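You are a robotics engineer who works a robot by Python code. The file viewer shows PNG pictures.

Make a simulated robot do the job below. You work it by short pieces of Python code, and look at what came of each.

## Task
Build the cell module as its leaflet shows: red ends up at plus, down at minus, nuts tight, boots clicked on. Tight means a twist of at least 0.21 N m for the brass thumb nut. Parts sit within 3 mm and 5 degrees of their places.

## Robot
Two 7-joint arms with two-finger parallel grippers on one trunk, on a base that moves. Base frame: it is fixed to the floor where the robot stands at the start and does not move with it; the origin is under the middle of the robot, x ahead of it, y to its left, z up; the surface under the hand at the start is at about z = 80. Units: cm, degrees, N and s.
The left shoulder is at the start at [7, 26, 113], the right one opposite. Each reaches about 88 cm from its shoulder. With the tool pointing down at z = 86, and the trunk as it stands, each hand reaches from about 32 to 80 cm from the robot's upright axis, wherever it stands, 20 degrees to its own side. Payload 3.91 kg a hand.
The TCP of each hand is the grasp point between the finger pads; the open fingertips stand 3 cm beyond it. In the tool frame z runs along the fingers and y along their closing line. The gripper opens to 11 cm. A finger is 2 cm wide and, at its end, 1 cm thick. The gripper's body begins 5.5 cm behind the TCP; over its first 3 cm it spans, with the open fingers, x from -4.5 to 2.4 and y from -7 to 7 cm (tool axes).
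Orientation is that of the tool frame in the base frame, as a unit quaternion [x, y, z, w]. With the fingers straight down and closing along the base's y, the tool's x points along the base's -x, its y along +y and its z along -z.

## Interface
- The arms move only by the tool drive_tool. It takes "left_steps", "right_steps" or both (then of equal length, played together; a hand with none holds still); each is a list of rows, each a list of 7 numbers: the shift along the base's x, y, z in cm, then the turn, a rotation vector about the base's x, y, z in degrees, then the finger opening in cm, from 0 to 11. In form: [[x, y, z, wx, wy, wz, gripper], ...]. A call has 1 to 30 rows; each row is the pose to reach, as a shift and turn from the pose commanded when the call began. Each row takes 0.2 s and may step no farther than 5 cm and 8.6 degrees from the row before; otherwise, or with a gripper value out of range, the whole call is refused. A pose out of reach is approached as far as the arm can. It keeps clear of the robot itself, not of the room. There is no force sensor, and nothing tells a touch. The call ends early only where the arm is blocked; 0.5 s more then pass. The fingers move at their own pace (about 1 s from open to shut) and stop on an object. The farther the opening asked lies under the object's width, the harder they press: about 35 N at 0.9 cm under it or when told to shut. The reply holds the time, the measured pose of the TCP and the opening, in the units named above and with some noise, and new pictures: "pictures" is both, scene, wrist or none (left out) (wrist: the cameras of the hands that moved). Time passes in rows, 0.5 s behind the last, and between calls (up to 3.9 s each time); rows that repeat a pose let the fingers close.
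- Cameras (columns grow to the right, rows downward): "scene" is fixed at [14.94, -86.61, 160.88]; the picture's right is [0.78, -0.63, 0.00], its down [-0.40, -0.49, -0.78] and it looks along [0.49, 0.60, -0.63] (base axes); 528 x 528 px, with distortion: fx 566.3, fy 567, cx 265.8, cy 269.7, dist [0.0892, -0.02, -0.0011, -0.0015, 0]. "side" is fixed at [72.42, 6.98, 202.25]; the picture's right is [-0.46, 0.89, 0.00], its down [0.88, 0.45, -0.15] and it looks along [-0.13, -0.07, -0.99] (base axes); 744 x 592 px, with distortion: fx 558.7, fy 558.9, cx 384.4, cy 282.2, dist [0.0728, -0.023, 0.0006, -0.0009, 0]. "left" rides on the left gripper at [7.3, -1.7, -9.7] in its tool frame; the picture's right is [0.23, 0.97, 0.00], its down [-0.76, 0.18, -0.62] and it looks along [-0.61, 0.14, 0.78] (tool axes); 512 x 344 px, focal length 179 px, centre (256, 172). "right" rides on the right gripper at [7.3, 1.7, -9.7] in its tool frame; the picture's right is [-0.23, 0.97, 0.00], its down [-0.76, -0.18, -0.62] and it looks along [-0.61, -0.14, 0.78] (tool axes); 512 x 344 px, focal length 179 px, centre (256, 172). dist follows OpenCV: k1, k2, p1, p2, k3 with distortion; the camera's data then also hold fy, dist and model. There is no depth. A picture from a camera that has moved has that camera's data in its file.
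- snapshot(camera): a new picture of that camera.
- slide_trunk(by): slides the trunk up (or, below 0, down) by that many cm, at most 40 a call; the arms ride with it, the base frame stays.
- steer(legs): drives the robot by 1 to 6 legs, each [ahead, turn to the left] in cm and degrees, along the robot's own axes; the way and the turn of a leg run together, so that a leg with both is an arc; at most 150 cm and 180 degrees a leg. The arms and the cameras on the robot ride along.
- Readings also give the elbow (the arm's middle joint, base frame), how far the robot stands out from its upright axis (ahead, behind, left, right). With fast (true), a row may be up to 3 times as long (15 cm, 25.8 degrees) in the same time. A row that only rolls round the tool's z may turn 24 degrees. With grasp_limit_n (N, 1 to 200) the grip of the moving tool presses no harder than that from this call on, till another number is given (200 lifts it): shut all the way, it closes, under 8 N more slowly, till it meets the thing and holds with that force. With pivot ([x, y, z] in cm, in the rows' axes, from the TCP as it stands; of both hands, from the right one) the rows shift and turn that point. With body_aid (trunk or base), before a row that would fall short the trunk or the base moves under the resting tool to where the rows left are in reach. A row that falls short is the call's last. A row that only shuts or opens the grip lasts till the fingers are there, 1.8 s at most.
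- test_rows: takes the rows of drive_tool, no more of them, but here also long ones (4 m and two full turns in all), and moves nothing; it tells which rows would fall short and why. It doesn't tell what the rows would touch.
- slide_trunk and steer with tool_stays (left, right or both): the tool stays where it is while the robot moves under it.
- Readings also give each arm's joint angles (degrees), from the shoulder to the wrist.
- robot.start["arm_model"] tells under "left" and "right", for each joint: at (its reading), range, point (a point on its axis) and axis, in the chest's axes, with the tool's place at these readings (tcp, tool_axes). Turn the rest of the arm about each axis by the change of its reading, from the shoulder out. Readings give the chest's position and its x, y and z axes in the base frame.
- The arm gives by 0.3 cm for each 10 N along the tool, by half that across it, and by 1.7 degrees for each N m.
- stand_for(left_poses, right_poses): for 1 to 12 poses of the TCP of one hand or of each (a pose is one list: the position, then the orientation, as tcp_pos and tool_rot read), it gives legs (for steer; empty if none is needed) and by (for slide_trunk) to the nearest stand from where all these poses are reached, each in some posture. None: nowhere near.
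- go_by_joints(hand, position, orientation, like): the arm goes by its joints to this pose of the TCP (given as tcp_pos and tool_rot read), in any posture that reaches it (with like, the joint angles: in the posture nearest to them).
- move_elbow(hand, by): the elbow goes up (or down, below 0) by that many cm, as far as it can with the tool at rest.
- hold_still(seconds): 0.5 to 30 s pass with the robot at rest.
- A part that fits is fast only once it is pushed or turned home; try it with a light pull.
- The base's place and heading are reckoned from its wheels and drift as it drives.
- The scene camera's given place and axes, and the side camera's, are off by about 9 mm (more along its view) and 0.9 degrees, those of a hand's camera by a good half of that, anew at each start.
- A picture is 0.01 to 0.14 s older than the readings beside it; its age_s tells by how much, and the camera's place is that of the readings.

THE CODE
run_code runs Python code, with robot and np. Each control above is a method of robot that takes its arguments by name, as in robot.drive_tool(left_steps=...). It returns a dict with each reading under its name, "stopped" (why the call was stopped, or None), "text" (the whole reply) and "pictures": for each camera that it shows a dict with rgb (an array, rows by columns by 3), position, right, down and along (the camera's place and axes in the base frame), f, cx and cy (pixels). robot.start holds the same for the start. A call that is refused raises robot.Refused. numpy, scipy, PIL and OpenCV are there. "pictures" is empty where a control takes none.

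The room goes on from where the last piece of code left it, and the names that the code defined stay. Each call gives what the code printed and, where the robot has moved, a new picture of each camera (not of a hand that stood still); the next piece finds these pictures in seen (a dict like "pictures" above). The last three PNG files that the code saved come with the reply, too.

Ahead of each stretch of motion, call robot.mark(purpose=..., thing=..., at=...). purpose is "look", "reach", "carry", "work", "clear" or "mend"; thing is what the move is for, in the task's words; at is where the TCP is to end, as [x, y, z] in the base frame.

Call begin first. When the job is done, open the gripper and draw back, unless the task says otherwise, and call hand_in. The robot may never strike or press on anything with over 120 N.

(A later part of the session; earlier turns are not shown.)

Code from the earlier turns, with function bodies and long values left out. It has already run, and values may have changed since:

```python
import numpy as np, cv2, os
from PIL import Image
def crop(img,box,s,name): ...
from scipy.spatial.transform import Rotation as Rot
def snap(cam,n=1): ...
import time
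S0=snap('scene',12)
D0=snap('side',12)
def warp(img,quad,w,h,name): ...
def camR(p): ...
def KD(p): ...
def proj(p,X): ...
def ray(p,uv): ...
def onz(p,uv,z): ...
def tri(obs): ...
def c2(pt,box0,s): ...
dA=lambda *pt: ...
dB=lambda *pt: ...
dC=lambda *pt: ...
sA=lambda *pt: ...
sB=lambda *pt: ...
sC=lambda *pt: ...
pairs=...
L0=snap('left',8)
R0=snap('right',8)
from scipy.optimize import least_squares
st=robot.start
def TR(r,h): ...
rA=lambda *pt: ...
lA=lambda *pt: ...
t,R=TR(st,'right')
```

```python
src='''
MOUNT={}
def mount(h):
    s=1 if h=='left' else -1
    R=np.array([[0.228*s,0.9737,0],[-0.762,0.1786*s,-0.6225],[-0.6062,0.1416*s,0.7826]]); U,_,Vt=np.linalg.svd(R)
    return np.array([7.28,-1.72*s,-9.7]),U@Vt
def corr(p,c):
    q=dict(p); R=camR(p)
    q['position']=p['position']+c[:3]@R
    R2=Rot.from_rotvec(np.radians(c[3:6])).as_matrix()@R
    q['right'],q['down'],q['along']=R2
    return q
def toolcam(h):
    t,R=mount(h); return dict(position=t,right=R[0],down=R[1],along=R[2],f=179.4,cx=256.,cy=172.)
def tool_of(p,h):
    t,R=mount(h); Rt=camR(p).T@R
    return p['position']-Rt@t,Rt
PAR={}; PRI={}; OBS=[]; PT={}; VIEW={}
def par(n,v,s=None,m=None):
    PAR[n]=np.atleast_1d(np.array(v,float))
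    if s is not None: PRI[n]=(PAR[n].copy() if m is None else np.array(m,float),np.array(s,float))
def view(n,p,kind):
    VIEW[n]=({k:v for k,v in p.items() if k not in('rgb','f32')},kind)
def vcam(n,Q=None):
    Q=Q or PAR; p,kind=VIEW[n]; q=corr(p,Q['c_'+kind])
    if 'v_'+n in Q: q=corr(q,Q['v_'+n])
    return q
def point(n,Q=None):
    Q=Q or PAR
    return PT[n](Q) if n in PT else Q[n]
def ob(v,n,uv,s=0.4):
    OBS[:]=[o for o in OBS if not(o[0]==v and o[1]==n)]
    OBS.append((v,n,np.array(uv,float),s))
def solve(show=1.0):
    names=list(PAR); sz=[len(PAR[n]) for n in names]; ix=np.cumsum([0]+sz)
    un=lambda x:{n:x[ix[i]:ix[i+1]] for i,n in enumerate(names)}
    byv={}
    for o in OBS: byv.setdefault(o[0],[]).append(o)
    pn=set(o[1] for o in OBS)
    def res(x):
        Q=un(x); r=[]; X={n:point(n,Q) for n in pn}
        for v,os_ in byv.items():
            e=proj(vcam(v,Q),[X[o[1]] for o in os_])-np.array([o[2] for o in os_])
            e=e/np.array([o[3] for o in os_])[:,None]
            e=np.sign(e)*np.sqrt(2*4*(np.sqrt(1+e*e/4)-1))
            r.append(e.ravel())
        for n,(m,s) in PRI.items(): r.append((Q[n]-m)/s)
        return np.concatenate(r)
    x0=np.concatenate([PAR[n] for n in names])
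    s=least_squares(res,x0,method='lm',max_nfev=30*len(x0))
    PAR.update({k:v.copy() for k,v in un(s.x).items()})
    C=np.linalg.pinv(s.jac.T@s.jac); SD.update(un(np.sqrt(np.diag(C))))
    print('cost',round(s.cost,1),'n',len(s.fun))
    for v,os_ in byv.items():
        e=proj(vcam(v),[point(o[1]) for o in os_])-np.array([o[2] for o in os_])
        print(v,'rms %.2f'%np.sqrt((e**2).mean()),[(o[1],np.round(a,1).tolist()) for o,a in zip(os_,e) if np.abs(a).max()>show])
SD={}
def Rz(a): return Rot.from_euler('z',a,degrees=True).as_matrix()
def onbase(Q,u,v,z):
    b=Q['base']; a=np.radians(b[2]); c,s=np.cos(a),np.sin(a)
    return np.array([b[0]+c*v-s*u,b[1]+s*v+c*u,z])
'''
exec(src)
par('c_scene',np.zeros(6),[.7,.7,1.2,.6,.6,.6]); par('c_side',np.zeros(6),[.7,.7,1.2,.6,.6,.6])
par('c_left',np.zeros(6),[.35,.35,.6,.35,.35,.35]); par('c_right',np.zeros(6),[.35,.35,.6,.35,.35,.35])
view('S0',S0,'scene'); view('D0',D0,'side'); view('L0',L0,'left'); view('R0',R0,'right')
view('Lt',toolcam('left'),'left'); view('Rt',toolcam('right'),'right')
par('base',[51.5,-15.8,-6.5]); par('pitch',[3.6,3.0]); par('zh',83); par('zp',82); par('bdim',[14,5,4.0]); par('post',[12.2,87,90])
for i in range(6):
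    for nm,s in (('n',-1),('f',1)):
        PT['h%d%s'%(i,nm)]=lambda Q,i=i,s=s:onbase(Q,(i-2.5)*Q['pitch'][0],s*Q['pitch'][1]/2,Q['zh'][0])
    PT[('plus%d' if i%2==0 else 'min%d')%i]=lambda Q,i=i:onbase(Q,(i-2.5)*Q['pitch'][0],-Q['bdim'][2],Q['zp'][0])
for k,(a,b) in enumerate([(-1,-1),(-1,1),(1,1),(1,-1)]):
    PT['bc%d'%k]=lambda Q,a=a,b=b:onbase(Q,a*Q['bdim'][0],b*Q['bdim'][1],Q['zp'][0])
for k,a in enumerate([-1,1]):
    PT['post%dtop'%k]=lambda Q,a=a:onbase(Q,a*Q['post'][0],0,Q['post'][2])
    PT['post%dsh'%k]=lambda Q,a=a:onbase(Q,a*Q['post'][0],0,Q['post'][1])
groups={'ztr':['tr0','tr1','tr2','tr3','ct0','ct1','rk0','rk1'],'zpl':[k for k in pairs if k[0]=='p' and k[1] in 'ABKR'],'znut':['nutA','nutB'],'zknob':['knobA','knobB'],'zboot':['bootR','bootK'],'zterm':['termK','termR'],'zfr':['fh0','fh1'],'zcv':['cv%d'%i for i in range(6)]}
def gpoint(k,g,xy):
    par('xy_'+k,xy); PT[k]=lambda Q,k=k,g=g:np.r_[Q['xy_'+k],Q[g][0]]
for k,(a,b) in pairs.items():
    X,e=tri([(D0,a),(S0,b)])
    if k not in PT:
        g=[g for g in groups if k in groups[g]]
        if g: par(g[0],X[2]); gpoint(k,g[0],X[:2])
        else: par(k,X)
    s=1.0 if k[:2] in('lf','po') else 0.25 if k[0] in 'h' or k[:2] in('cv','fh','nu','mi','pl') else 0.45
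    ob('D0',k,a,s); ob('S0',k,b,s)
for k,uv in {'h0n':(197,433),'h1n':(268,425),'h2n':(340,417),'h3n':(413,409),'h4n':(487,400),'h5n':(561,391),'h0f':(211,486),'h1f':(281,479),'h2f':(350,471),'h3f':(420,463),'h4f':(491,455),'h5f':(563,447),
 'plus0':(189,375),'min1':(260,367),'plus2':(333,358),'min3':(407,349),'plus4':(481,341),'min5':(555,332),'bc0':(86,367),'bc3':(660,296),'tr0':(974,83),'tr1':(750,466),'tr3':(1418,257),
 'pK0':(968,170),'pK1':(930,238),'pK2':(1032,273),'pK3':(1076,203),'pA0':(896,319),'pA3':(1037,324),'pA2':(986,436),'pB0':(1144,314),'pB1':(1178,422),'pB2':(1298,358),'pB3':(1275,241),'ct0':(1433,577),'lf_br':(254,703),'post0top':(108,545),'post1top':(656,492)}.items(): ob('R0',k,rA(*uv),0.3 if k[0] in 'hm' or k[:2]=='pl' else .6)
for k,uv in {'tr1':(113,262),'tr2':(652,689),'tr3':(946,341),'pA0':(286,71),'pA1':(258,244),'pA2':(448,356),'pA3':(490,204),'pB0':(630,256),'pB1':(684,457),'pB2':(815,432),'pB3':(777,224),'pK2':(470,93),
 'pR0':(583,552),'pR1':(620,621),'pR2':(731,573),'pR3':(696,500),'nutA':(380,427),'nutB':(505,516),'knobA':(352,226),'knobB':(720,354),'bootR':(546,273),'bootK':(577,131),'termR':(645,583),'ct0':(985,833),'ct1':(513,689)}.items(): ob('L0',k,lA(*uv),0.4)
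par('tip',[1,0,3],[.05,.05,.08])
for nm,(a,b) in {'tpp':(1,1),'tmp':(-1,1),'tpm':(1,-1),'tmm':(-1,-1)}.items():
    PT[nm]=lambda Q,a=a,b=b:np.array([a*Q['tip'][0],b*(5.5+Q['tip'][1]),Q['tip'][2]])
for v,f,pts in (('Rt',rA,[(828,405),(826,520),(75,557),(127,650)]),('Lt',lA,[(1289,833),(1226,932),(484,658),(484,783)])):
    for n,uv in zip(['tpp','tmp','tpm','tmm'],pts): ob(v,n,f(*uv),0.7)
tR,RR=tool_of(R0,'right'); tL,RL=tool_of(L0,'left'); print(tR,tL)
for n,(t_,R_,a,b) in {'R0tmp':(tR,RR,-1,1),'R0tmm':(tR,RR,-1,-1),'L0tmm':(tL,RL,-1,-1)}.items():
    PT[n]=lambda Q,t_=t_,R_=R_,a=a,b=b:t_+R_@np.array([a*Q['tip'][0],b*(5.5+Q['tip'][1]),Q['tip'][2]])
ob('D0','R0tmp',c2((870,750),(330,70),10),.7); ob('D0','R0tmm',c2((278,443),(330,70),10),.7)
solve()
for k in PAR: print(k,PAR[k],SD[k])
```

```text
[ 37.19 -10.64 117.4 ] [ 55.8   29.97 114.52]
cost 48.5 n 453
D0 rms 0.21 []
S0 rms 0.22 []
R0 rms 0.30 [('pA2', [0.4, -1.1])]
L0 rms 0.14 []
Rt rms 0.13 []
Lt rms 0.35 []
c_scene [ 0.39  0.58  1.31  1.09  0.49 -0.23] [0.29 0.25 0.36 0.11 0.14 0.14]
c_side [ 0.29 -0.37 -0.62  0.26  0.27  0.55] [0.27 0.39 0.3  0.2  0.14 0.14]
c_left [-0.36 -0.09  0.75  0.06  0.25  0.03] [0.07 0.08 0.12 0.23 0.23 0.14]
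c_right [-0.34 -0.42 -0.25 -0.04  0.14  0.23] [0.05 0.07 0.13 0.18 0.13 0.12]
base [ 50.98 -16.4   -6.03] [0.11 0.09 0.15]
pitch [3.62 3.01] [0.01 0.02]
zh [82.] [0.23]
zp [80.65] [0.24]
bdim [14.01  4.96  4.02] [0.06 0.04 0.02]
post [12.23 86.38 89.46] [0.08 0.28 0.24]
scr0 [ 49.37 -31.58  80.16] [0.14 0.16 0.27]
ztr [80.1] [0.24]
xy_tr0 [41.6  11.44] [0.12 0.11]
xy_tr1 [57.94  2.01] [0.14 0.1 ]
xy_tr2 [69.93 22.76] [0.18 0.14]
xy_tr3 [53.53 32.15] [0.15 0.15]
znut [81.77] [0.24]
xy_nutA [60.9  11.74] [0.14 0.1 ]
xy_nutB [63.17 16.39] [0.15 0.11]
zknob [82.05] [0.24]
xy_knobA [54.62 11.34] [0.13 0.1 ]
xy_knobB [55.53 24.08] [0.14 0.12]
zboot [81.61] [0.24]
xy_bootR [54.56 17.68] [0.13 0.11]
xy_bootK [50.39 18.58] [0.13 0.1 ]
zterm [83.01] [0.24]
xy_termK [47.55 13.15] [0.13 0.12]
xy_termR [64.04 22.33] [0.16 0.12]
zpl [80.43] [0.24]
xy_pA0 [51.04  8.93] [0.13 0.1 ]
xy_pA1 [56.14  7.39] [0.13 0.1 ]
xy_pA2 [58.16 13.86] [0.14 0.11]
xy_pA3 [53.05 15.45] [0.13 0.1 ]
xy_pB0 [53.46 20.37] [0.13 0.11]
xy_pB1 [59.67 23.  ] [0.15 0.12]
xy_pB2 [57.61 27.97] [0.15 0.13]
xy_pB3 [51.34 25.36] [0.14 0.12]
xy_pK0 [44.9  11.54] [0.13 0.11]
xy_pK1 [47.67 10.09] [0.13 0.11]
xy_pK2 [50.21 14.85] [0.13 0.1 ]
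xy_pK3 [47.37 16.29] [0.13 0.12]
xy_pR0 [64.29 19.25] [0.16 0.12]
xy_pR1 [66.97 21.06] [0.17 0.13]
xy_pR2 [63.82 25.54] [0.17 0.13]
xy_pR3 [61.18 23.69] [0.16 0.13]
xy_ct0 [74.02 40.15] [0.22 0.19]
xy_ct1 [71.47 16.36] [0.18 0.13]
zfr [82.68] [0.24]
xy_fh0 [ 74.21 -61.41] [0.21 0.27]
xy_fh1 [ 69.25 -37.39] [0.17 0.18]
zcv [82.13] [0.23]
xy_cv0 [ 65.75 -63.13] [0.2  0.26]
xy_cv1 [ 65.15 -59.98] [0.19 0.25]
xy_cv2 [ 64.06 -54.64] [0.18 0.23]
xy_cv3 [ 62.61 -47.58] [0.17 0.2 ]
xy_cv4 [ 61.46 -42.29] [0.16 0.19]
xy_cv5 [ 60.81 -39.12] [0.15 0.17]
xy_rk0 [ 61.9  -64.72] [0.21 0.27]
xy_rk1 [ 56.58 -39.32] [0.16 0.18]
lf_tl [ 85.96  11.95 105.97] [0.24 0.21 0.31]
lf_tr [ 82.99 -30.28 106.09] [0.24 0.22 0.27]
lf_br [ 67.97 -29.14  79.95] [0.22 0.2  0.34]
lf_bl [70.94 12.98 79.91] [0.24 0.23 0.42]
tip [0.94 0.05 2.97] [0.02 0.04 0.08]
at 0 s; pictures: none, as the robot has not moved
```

```python
from PIL import ImageDraw
def rect(img,cam,o,ex,ey,rx,ry,s=50,grid=1,name=None,marks=None):
    # picture's right = ex, picture's down = ey
    o,ex,ey=map(lambda a:np.array(a,float),(o,ex,ey))
    u=np.arange(rx[0],rx[1],1/s); v=np.arange(ry[0],ry[1],1/s); U,V=np.meshgrid(u,v)
    X=o+U[...,None]*ex+V[...,None]*ey
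    uv=proj(cam,X.reshape(-1,3)).reshape(U.shape+(2,)).astype(np.float32)
    out=cv2.remap(img,uv[...,0],uv[...,1],cv2.INTER_CUBIC)
    if name is None and not grid: return out
    im=Image.fromarray(out); d=ImageDraw.Draw(im)
    if grid:
        for a in np.arange(np.ceil(rx[0]/grid)*grid,rx[1],grid):
            d.text(((a-rx[0])*s+2,2),'%g'%round(a,2),fill=(255,0,255))
            for b in np.arange(np.ceil(ry[0]/grid)*grid,ry[1],grid):
                x,y=(a-rx[0])*s,(b-ry[0])*s; d.line([x-3,y,x+3,y],fill=(255,0,255)); d.line([x,y-3,x,y+3],fill=(255,0,255))
        for b in np.arange(np.ceil(ry[0]/grid)*grid,ry[1],grid): d.text((2,(b-ry[0])*s+2),'%g'%round(b,2),fill=(255,0,255))
    for (a,b,r_) in (marks or []):
        x,y=(a-rx[0])*s,(b-ry[0])*s; d.ellipse([x-r_*s,y-r_*s,x+r_*s,y+r_*s],outline=(0,255,0))
    if name: im.save(name)
    return np.array(im)
c0=point('ct1'); c1=point('ct0'); eu=(c1-c0)/np.linalg.norm(c1-c0); ev=np.array([eu[1],-eu[0],0]); print(np.linalg.norm(c1-c0),np.degrees(np.arctan2(ev[1],ev[0])))
rect(D0['rgb'],vcam('D0'),c0+[0,0,1.3],eu,ev,(-2,26),(-2,22),45,name='a.png')
rect(L0['rgb'],vcam('L0'),c0+[0,0,1.3],eu,ev,(-2,26),(-2,22),45,name='b.png')
b=PAR['base']; bu=Rz(b[2])@[0,1,0]; bv=Rz(b[2])@[1,0,0]
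rect(D0['rgb'],vcam('D0'),[b[0],b[1],82],bu,bv,(-16,16),(-6,6),45,name='c.png');
```

```text
23.925404623044454 -6.123421719516477
at 0 s; pictures: a.png, b.png, c.png
```

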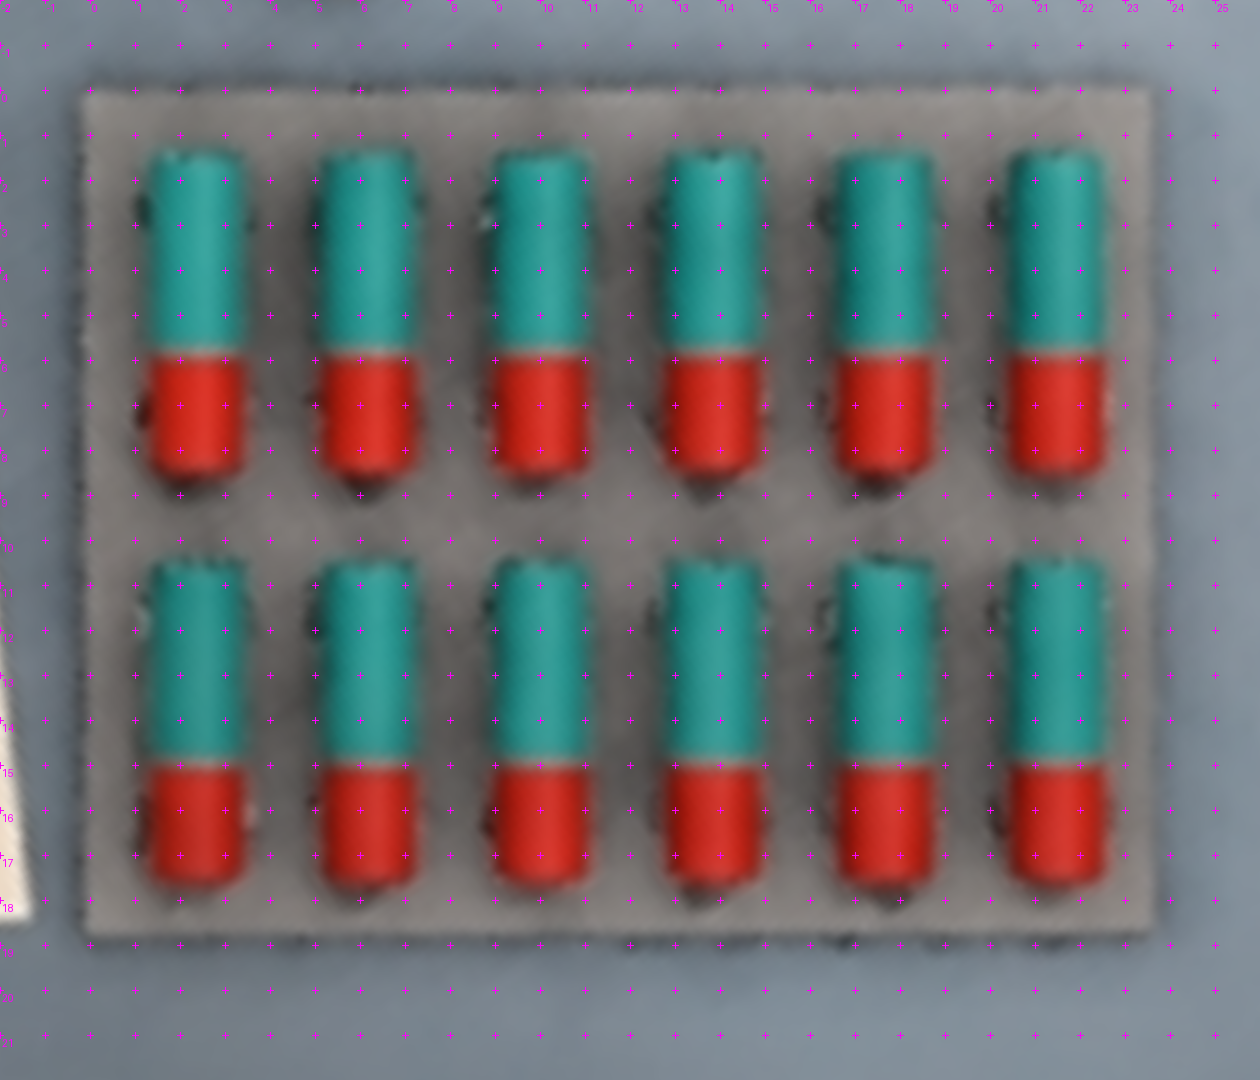

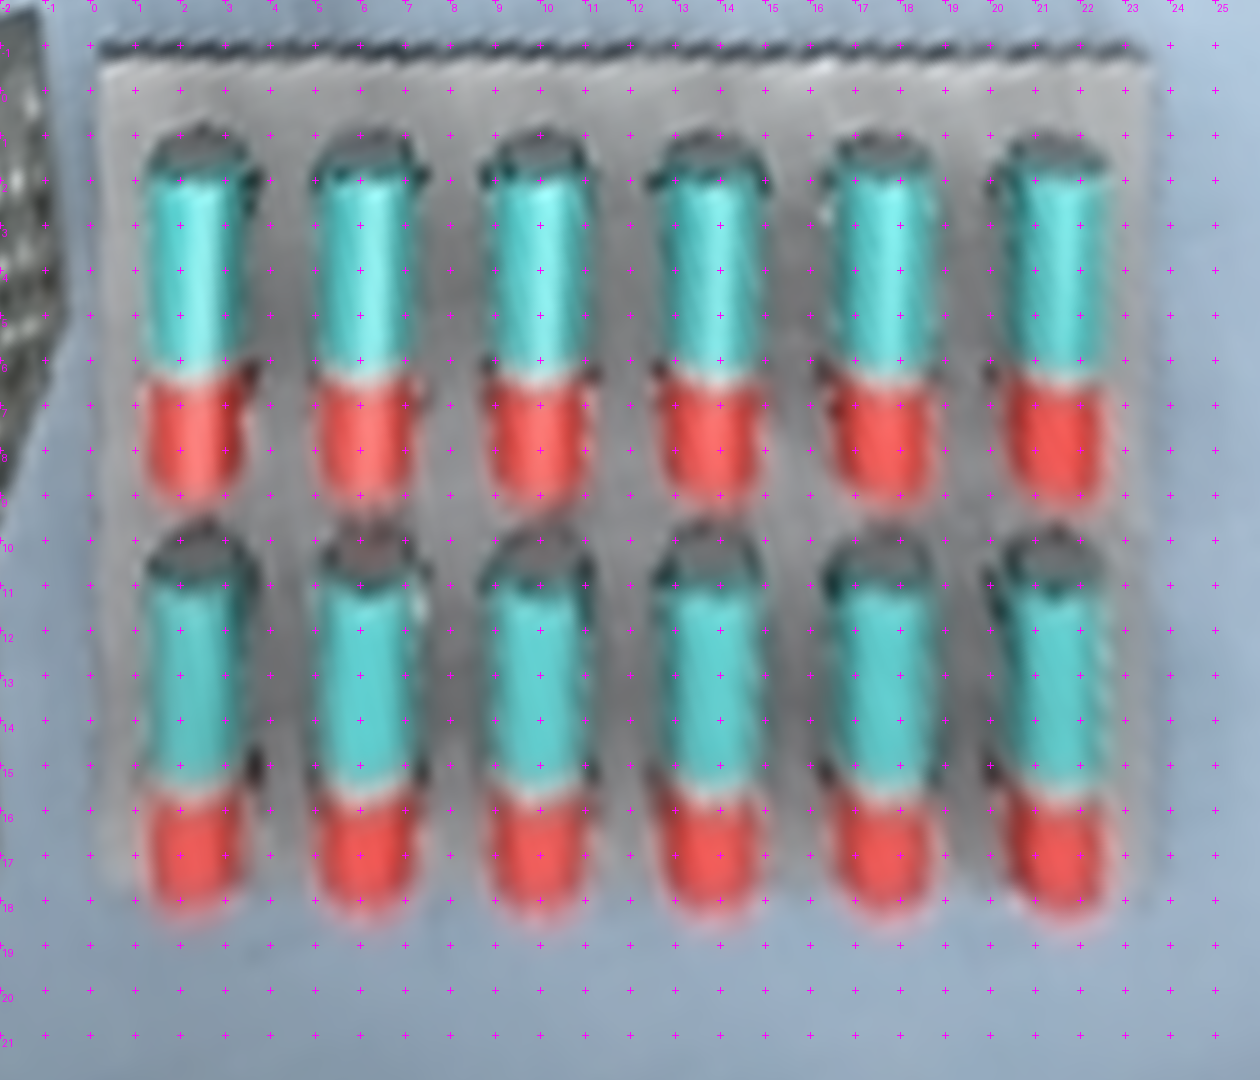

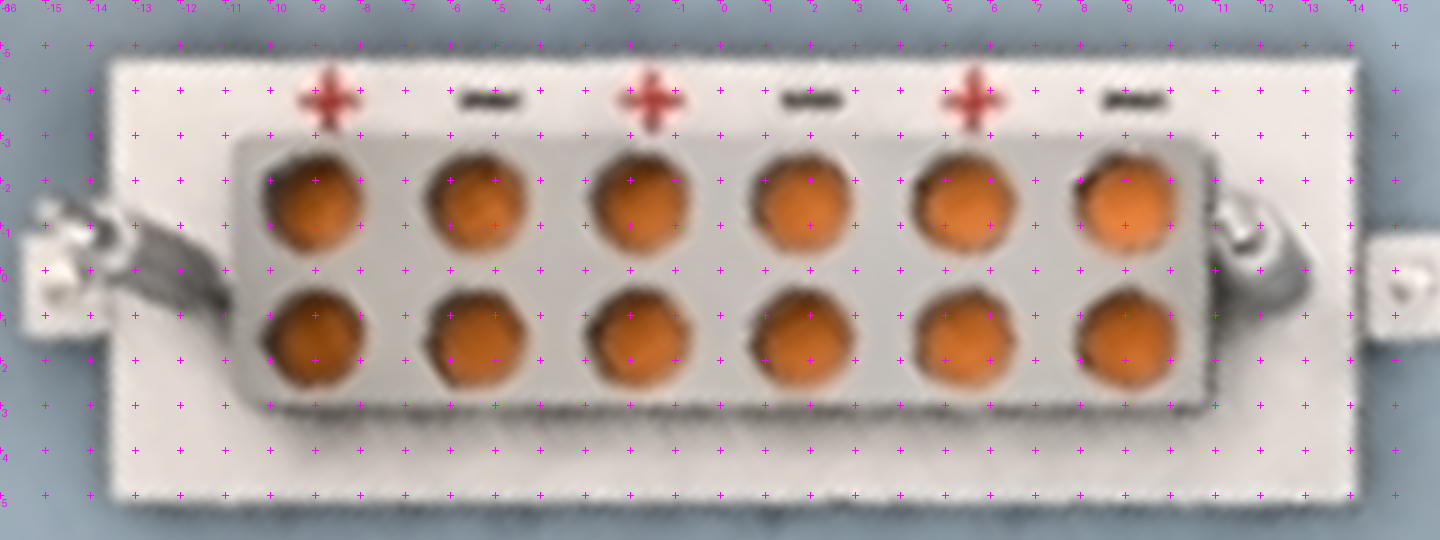

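```python
cD=vcam('D0'); cS=vcam('S0'); cL=vcam('L0'); cR=vcam('R0')
for n,uv in {'front right':(150,31),'front left':(601,367),'back left':(473,568),'back right':(0,233)}.items(): print(n,onz(cD,uv,79.7))
crop(D0['rgb'],(360,0,640,270),4.5,'a.png')
crop(S0['rgb'],(170,60,528,380),3.5,'b.png')
crop(R0['rgb'],(0,0,512,344),2.5,'c.png')
```

```text
front right [[ 29.86 -77.22  79.7 ]]
front left [[51.17 48.43 79.7 ]]
back left [[100.24  42.02  79.7 ]]
back right [[ 86.32 -81.2   79.7 ]]
at 0 s; pictures: a.png, b.png, c.png
```

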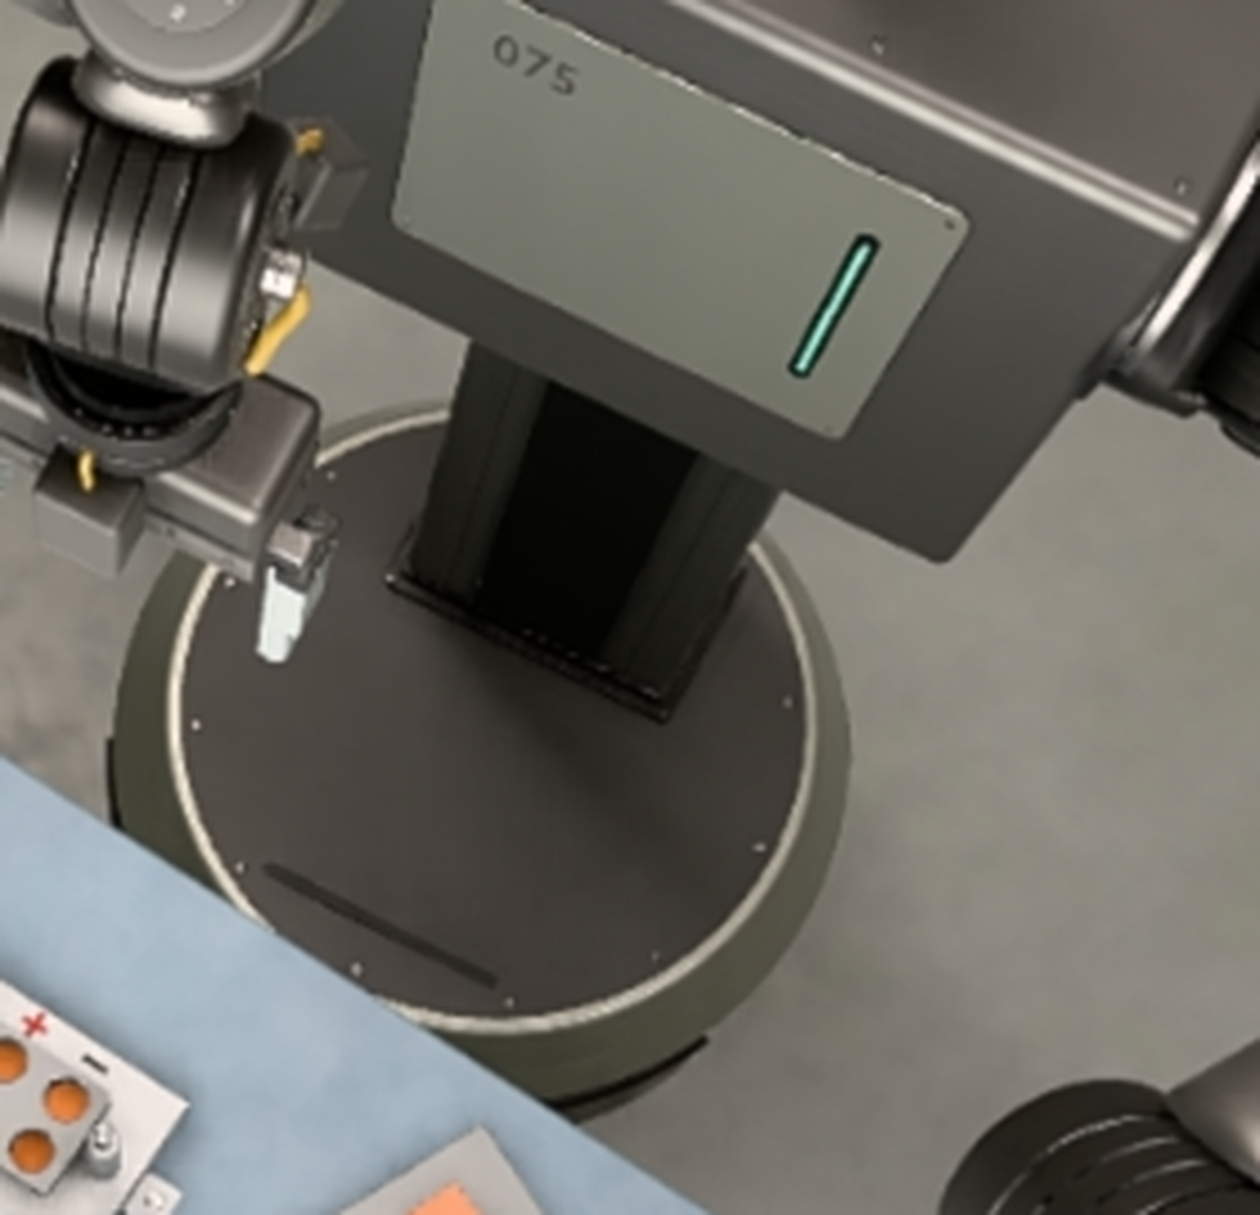

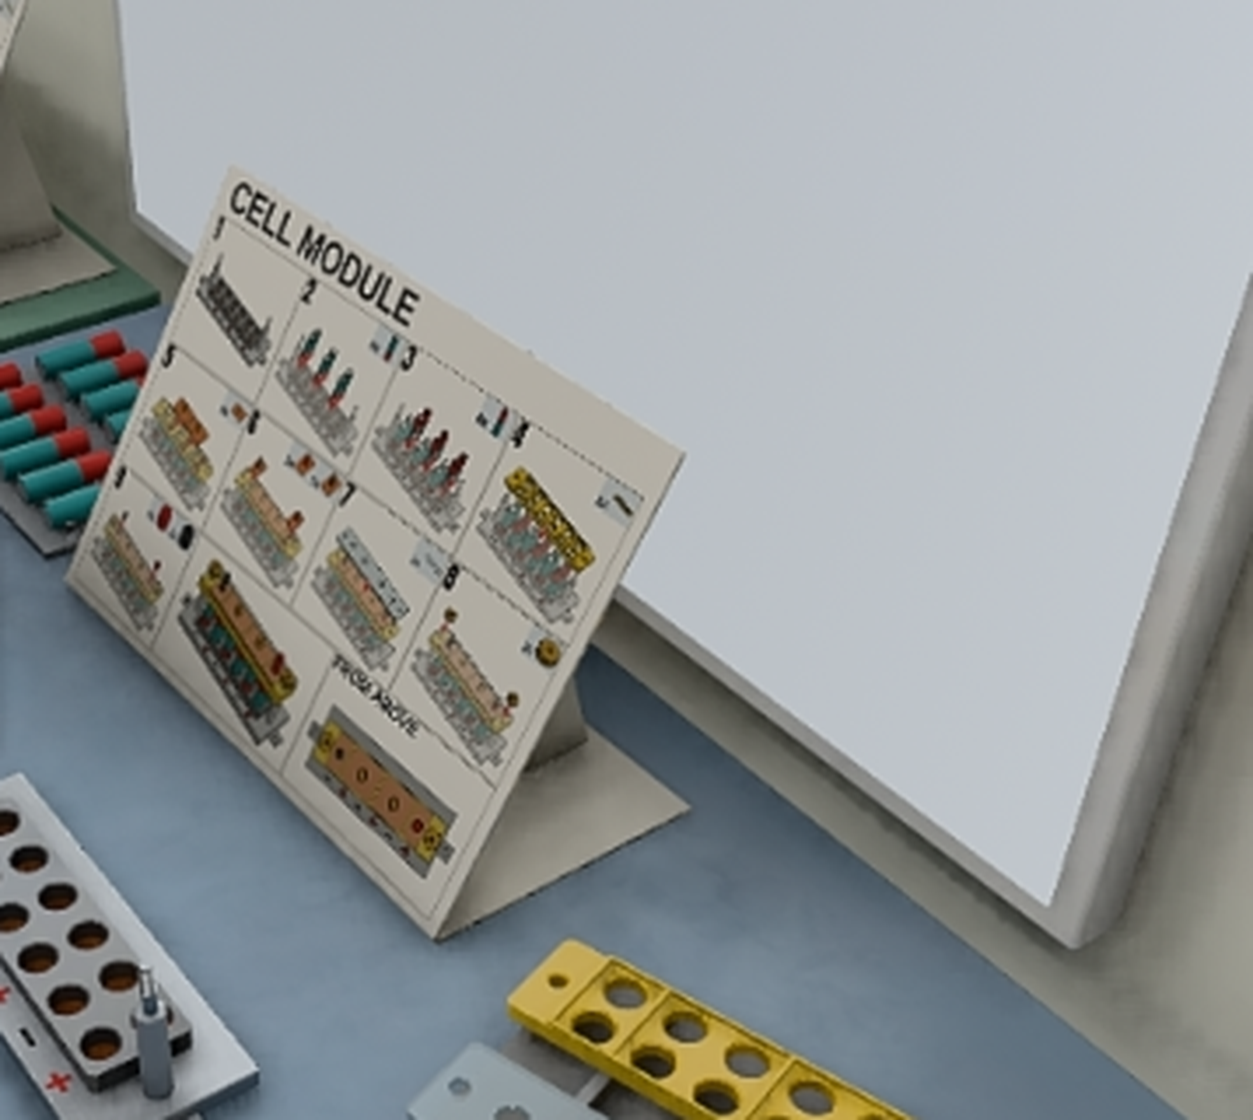

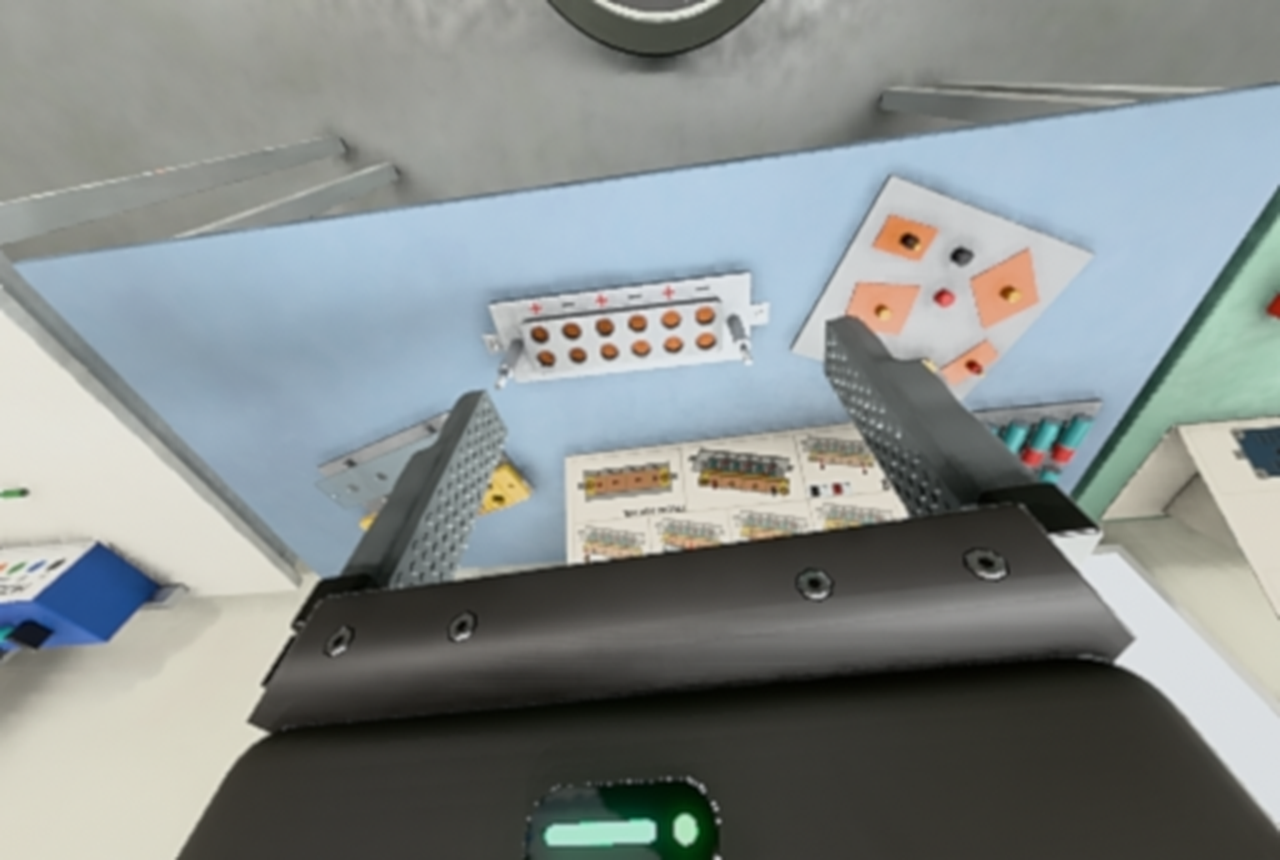

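```python
print('wb',tri([(cD,np.array([97,315.])),(cS,np.array([470,318.6]))]))
X=tri([(cD,np.array([97,315.])),(cS,np.array([470,318.6]))])[0]
print(onz(cD,[(300,455),(497,590)],X[2]), onz(cS,[(209,121),(348,227)],X[2]))
print('front',onz(cR,np.array([(15,261),(640,170),(1275,84)])/2.5,79.7))
print('legs',onz(cR,np.array([(395,175),(882,100)])/2.5,0))
e=lambda *p:c2(p,(360,0),4.5)
for z in (70,75,80,85,90,95): print('chest corner',z,onz(cD,e(942,563),z))
for z in (20,25,30,35): print('col',z,onz(cD,[e(390,580),e(665,720)],z))
for z in (120,125,130): print('top',z,onz(cD,e(1185,238),z))
src2='''
AM=robot.start['arm_model']
def fk(h,q,full=False):
    m=AM[h]; R=np.eye(3); t=np.zeros(3); A=[];Pp=[]
    for i in range(7):
        a=np.array(m['axis'][i]); a=a/np.linalg.norm(a); p=np.array(m['point'][i])
        A.append(R@a); Pp.append(R@p+t)
        th=np.radians(q[i]-m['at'][i]); K=np.array([[0,-a[2],a[1]],[a[2],0,-a[0]],[-a[1],a[0],0]])
        Ri=np.eye(3)+np.sin(th)*K+(1-np.cos(th))*K@K
        t=R@(p-Ri@p)+t; R=R@Ri
    T=R@np.array(m['tcp'])+t; Rt=R@np.array(m['tool_axes']).T
    return (T,Rt,np.array(A),np.array(Pp)) if full else (T,Rt)
def ik(h,T,Rt,q0,it=60,mg=3):
    rg=np.array(AM[h]['range']); lo,hi=rg[:,0]+mg,rg[:,1]-mg; q=np.clip(np.array(q0,float),lo,hi)
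    for k in range(it):
        t,R,A,Pp=fk(h,q,True)
        e=np.r_[T-t,20*Rot.from_matrix(Rt@R.T).as_rotvec()]
        if np.linalg.norm(e)<0.03: return q,0.
        J=np.r_[np.cross(A,t-Pp).T,20*A.T]; act=np.ones(7)
        for _ in range(3):
            Ja=J*act; dq=np.degrees(Ja.T@np.linalg.solve(Ja@Ja.T+2*np.eye(6),e))
            bad=((q<=lo+1e-6)&(dq<0))|((q>=hi-1e-6)&(dq>0))
            if not bad.any(): break
            act[bad]=0
        dq*=min(1,20/np.abs(dq).max()) if np.abs(dq).max()>0 else 1
        q=np.clip(q+dq,lo,hi)
    return q,np.linalg.norm(e)
def ikw(h,T,Rt,stand,q0,**k):
    Rb=Rz(stand[2]); return ik(h,Rb.T@(np.array(T)-[stand[0],stand[1],stand[3]]),Rb.T@Rt,q0,**k)
RD=np.diag([-1.,1,-1])
def ori(yaw,tilt=0,roll=0,lean=0):
    # tilt>0: fingers point ahead (along yaw); lean>0: hand leans to the left (+y)
    return Rz(yaw)@Rot.from_euler('x',-lean,degrees=True).as_matrix()@Rot.from_euler('y',-tilt,degrees=True).as_matrix()@RD@Rz(roll)
'''
exec(src2)
print(fk('left',st['left_joint angles'])); print(ori(0,45)[:,2],ori(0,0,0,10)[:,2])
```

```text
wb (array([ 91.46, -51.07,  84.64]), [array([-1. ,  0.3]), array([-1. ,  0.3])])
[[ 96.6    0.27  84.64]
 [100.41  46.42  84.64]] [[101.6   48.06  84.64]
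 [ 95.13 -16.38  84.64]]
front [[ 29.46 -76.33  79.7 ]
 [ 36.11 -10.92  79.7 ]
 [ 41.96  41.95  79.7 ]]
legs [[ 34.73 -73.75   0.  ]
 [ 46.37  42.98  -0.  ]]
chest corner 70 [[-0.61 19.86 70.  ]]
chest corner 75 [[ 2.12 19.38 75.  ]]
chest corner 80 [[ 4.85 18.9  80.  ]]
chest corner 85 [[ 7.59 18.42 85.  ]]
chest corner 90 [[10.32 17.94 90.  ]]
chest corner 95 [[13.05 17.46 95.  ]]
col 20 [[ -7.66 -11.68  20.  ]
 [ -7.39  11.67  20.  ]]
col 25 [[ -5.48 -11.17  25.  ]
 [ -5.22  11.55  25.  ]]
col 30 [[ -3.3  -10.66  30.  ]
 [ -3.05  11.42  30.  ]]
col 35 [[ -1.12 -10.14  35.  ]
 [ -0.88  11.3   35.  ]]
top 120 [[ 12.41  17.34 120.  ]]
top 125 [[ 16.01  16.72 125.  ]]
top 130 [[ 19.6  16.1 130. ]]
(array([55.73, 29.97,  1.55]), array([[-1.,  0.,  0.],
       [ 0.,  1., -0.],
       [-0., -0., -1.]]))
[ 0.71  0.   -0.71] [ 0.   -0.17 -0.98]
at 0 s; pictures: none, as the robot has not moved
```

```python
cLt=vcam('Lt')
def onplane(p,uv,o,n):
    v=ray(p,uv); n=np.array(n,float); t=((np.array(o)-p['position'])@n)/(v@n); return p['position']+v*t[:,None]
g=lambda *p:c2(p,(40,100),3.5)
print('cam',cLt['position'])
print('body',onz(cLt,[g(210,335),g(1350,508)],-5.5))
print(onplane(cLt,[g(210,335),g(1350,508),g(0,560),g(1505,700)],[2.4,0,0],[1,0,0]))
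crop(L0['rgb'],(60,105,200,215),9,'a.png')
crop(L0['rgb'],(310,140,440,260),9,'b.png')
# finger side face (x=+0.95) rectified
rect(L0['rgb'],cLt,[0.95,0,0],[0,1,0],[0,0,-1],(-9,9),(-4,6),70,name='c.png');
```

```text
cam [ 6.81 -1.98 -9.06]
body [[ 2.2  -5.49 -5.5 ]
 [ 2.11  5.58 -5.5 ]]
[[ 2.4  -5.33 -5.66]
 [ 2.4   5.1  -5.72]
 [ 2.4  -5.32 -7.4 ]
 [ 2.4   5.16 -7.34]]
at 0 s; pictures: a.png, b.png, c.png
```

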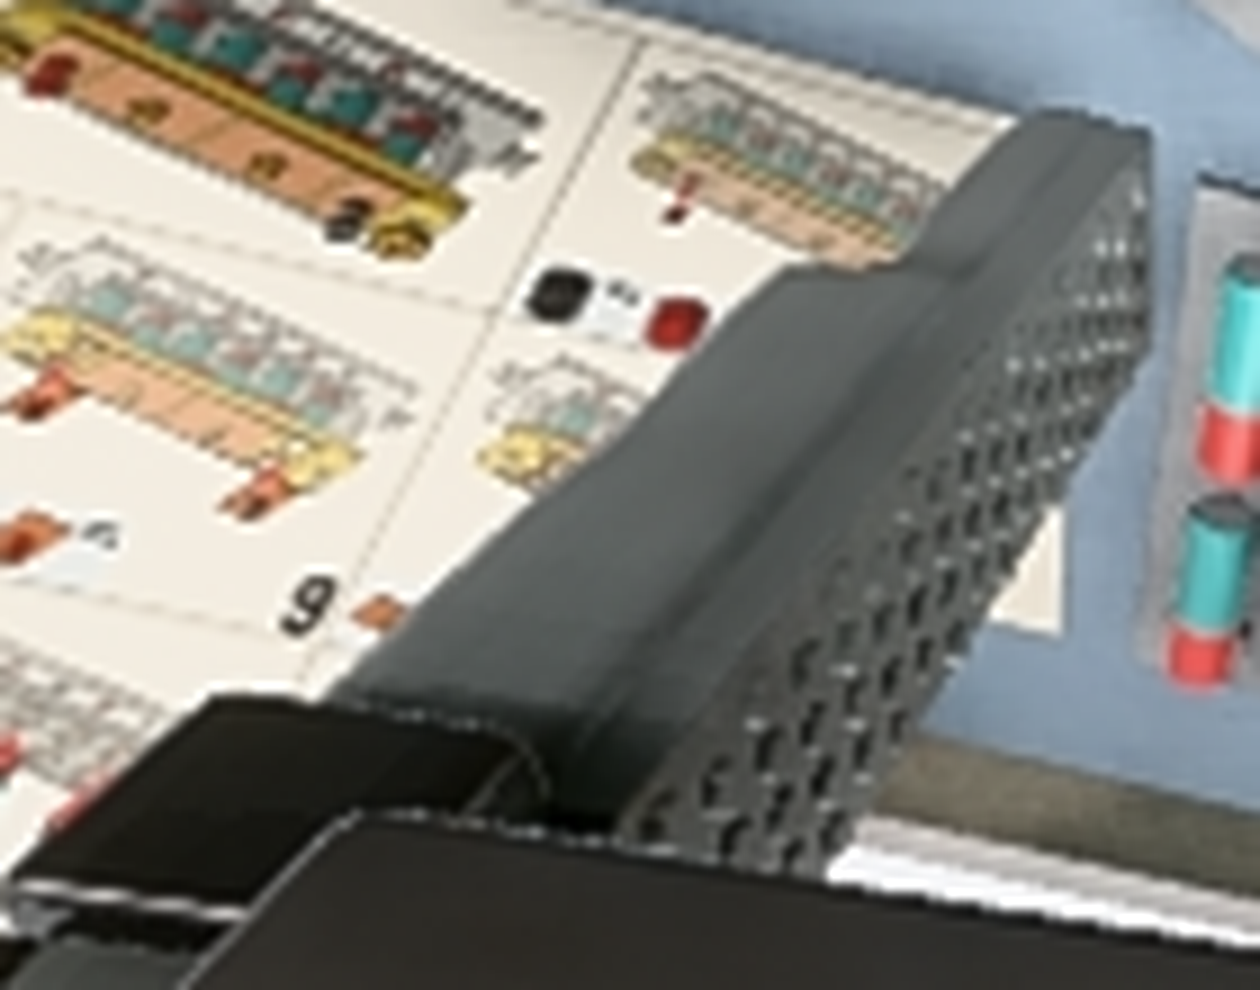

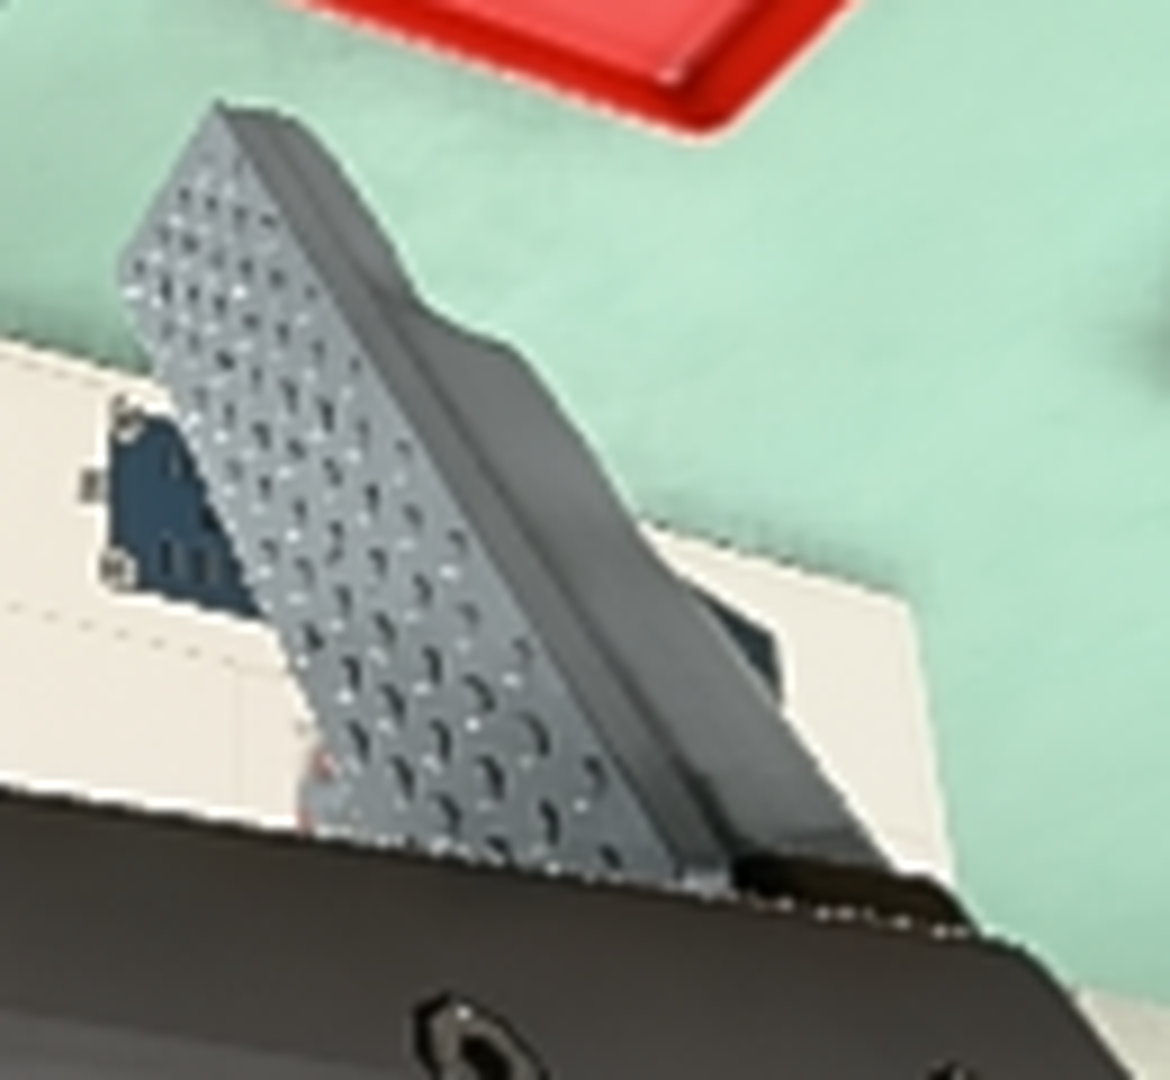

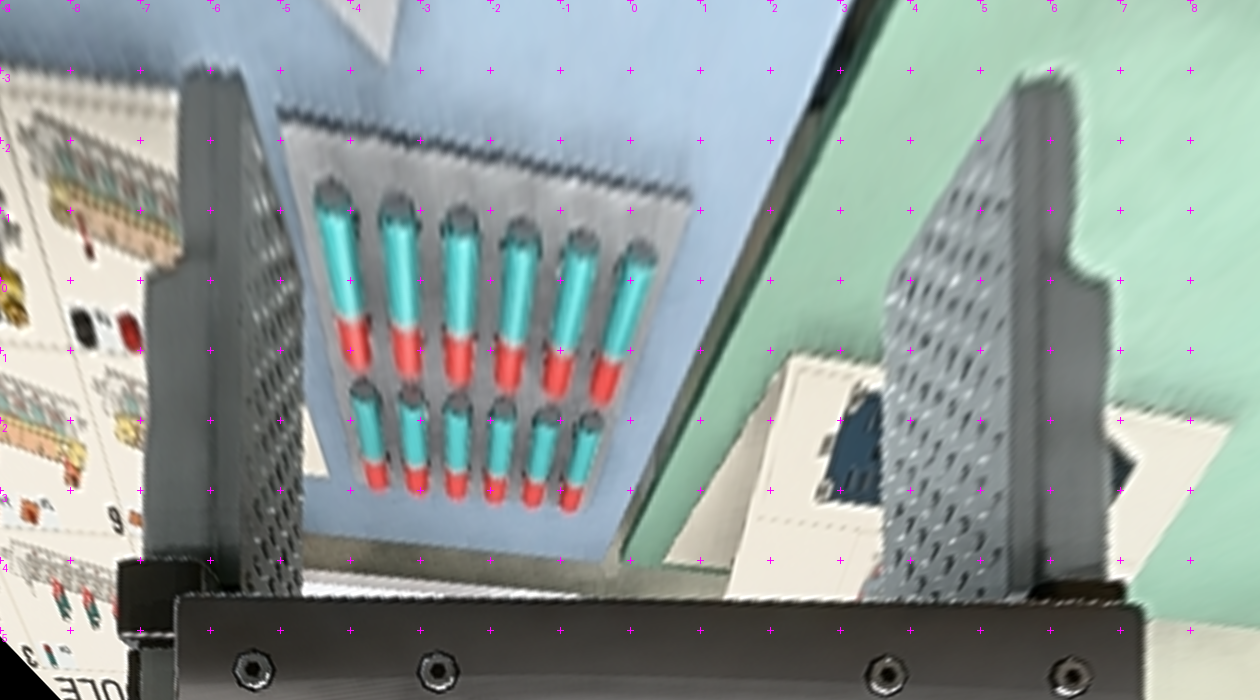

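```python
TY=-6.1
def tray(u,v,z): return np.array([c0[0],c0[1],0])+Rz(TY)@[v,u,z]
def hole(i,r): return point('h%d%s'%(i,r))
def boxd(X):
    lo=np.array([-15,-18,-23]); hi=np.array([11,18,8])
    return np.linalg.norm(np.maximum(0,np.maximum(lo-X,X-hi)),axis=-1)
def pts_arm(h,q):
    t,R,A,Pp=fk(h,q,True)
    return np.array([Pp[3],(Pp[3]+Pp[4])/2,Pp[4],Pp[5],Pp[6],t+R@[7.3,0,-9.7],t+R@[0,0,-6]])
rng=np.random.default_rng(0)
def seeds(h,n):
    rg=np.array(AM[h]['range']); return [np.array(AM[h]['at'])]+[rg[:,0]+rng.random(7)*(rg[:,1]-rg[:,0]) for _ in range(n)]
def sols(h,T,R,stand,n=8):
    out=[]
    for s in seeds(h,n):
        q,e=ikw(h,T,R,stand,s,it=50)
        if e==0:
            Pa=pts_arm(h,q)
            if boxd(Pa).min()>7 and (Pa[:3,2]+stand[3]).min()>92: out.append(q)
    return out
def tp(tip,R): return tip-3*R[:,2]
def poses(a):
    o={}
    for nm,u in (('P+0',2.4),('P+5',21.4)):
        R=ori(TY,-a); o[nm]=(tp(tray(u,8,81),R),R)
    for nm,(i,r) in (('Q+0',(0,'f')),('Q+4',(4,'n'))):
        R=ori(TY,90-a); o[nm]=(tp(hole(i,r)+[0,0,5.3],R),R)
    return o
t0=time.time()
for stand in [(10,15,-45,113),(15,15,-45,113),(15,20,-60,113),(20,15,-45,113),(20,10,-30,113),(15,20,-80,113),(20,15,-60,120),(20,15,-45,128),(24,5,-25,135)]:
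    print(stand,{k:len(sols('left',T,R,stand)) for k,(T,R) in poses(30).items()})
print(time.time()-t0)
```

```text
(10, 15, -45, 113) {'P+0': 2, 'P+5': 1, 'Q+0': 0, 'Q+4': 0}
(15, 15, -45, 113) {'P+0': 3, 'P+5': 2, 'Q+0': 0, 'Q+4': 0}
(15, 20, -60, 113) {'P+0': 4, 'P+5': 3, 'Q+0': 0, 'Q+4': 0}
(20, 15, -45, 113) {'P+0': 2, 'P+5': 6, 'Q+0': 0, 'Q+4': 0}
(20, 10, -30, 113) {'P+0': 2, 'P+5': 1, 'Q+0': 0, 'Q+4': 0}
(15, 20, -80, 113) {'P+0': 6, 'P+5': 5, 'Q+0': 0, 'Q+4': 0}
(20, 15, -60, 120) {'P+0': 4, 'P+5': 6, 'Q+0': 0, 'Q+4': 0}
(20, 15, -45, 128) {'P+0': 2, 'P+5': 4, 'Q+0': 0, 'Q+4': 0}
(24, 5, -25, 135) {'P+0': 1, 'P+5': 2, 'Q+0': 0, 'Q+4': 0}
35.847198724746704
at 0 s; pictures: none, as the robot has not moved
```

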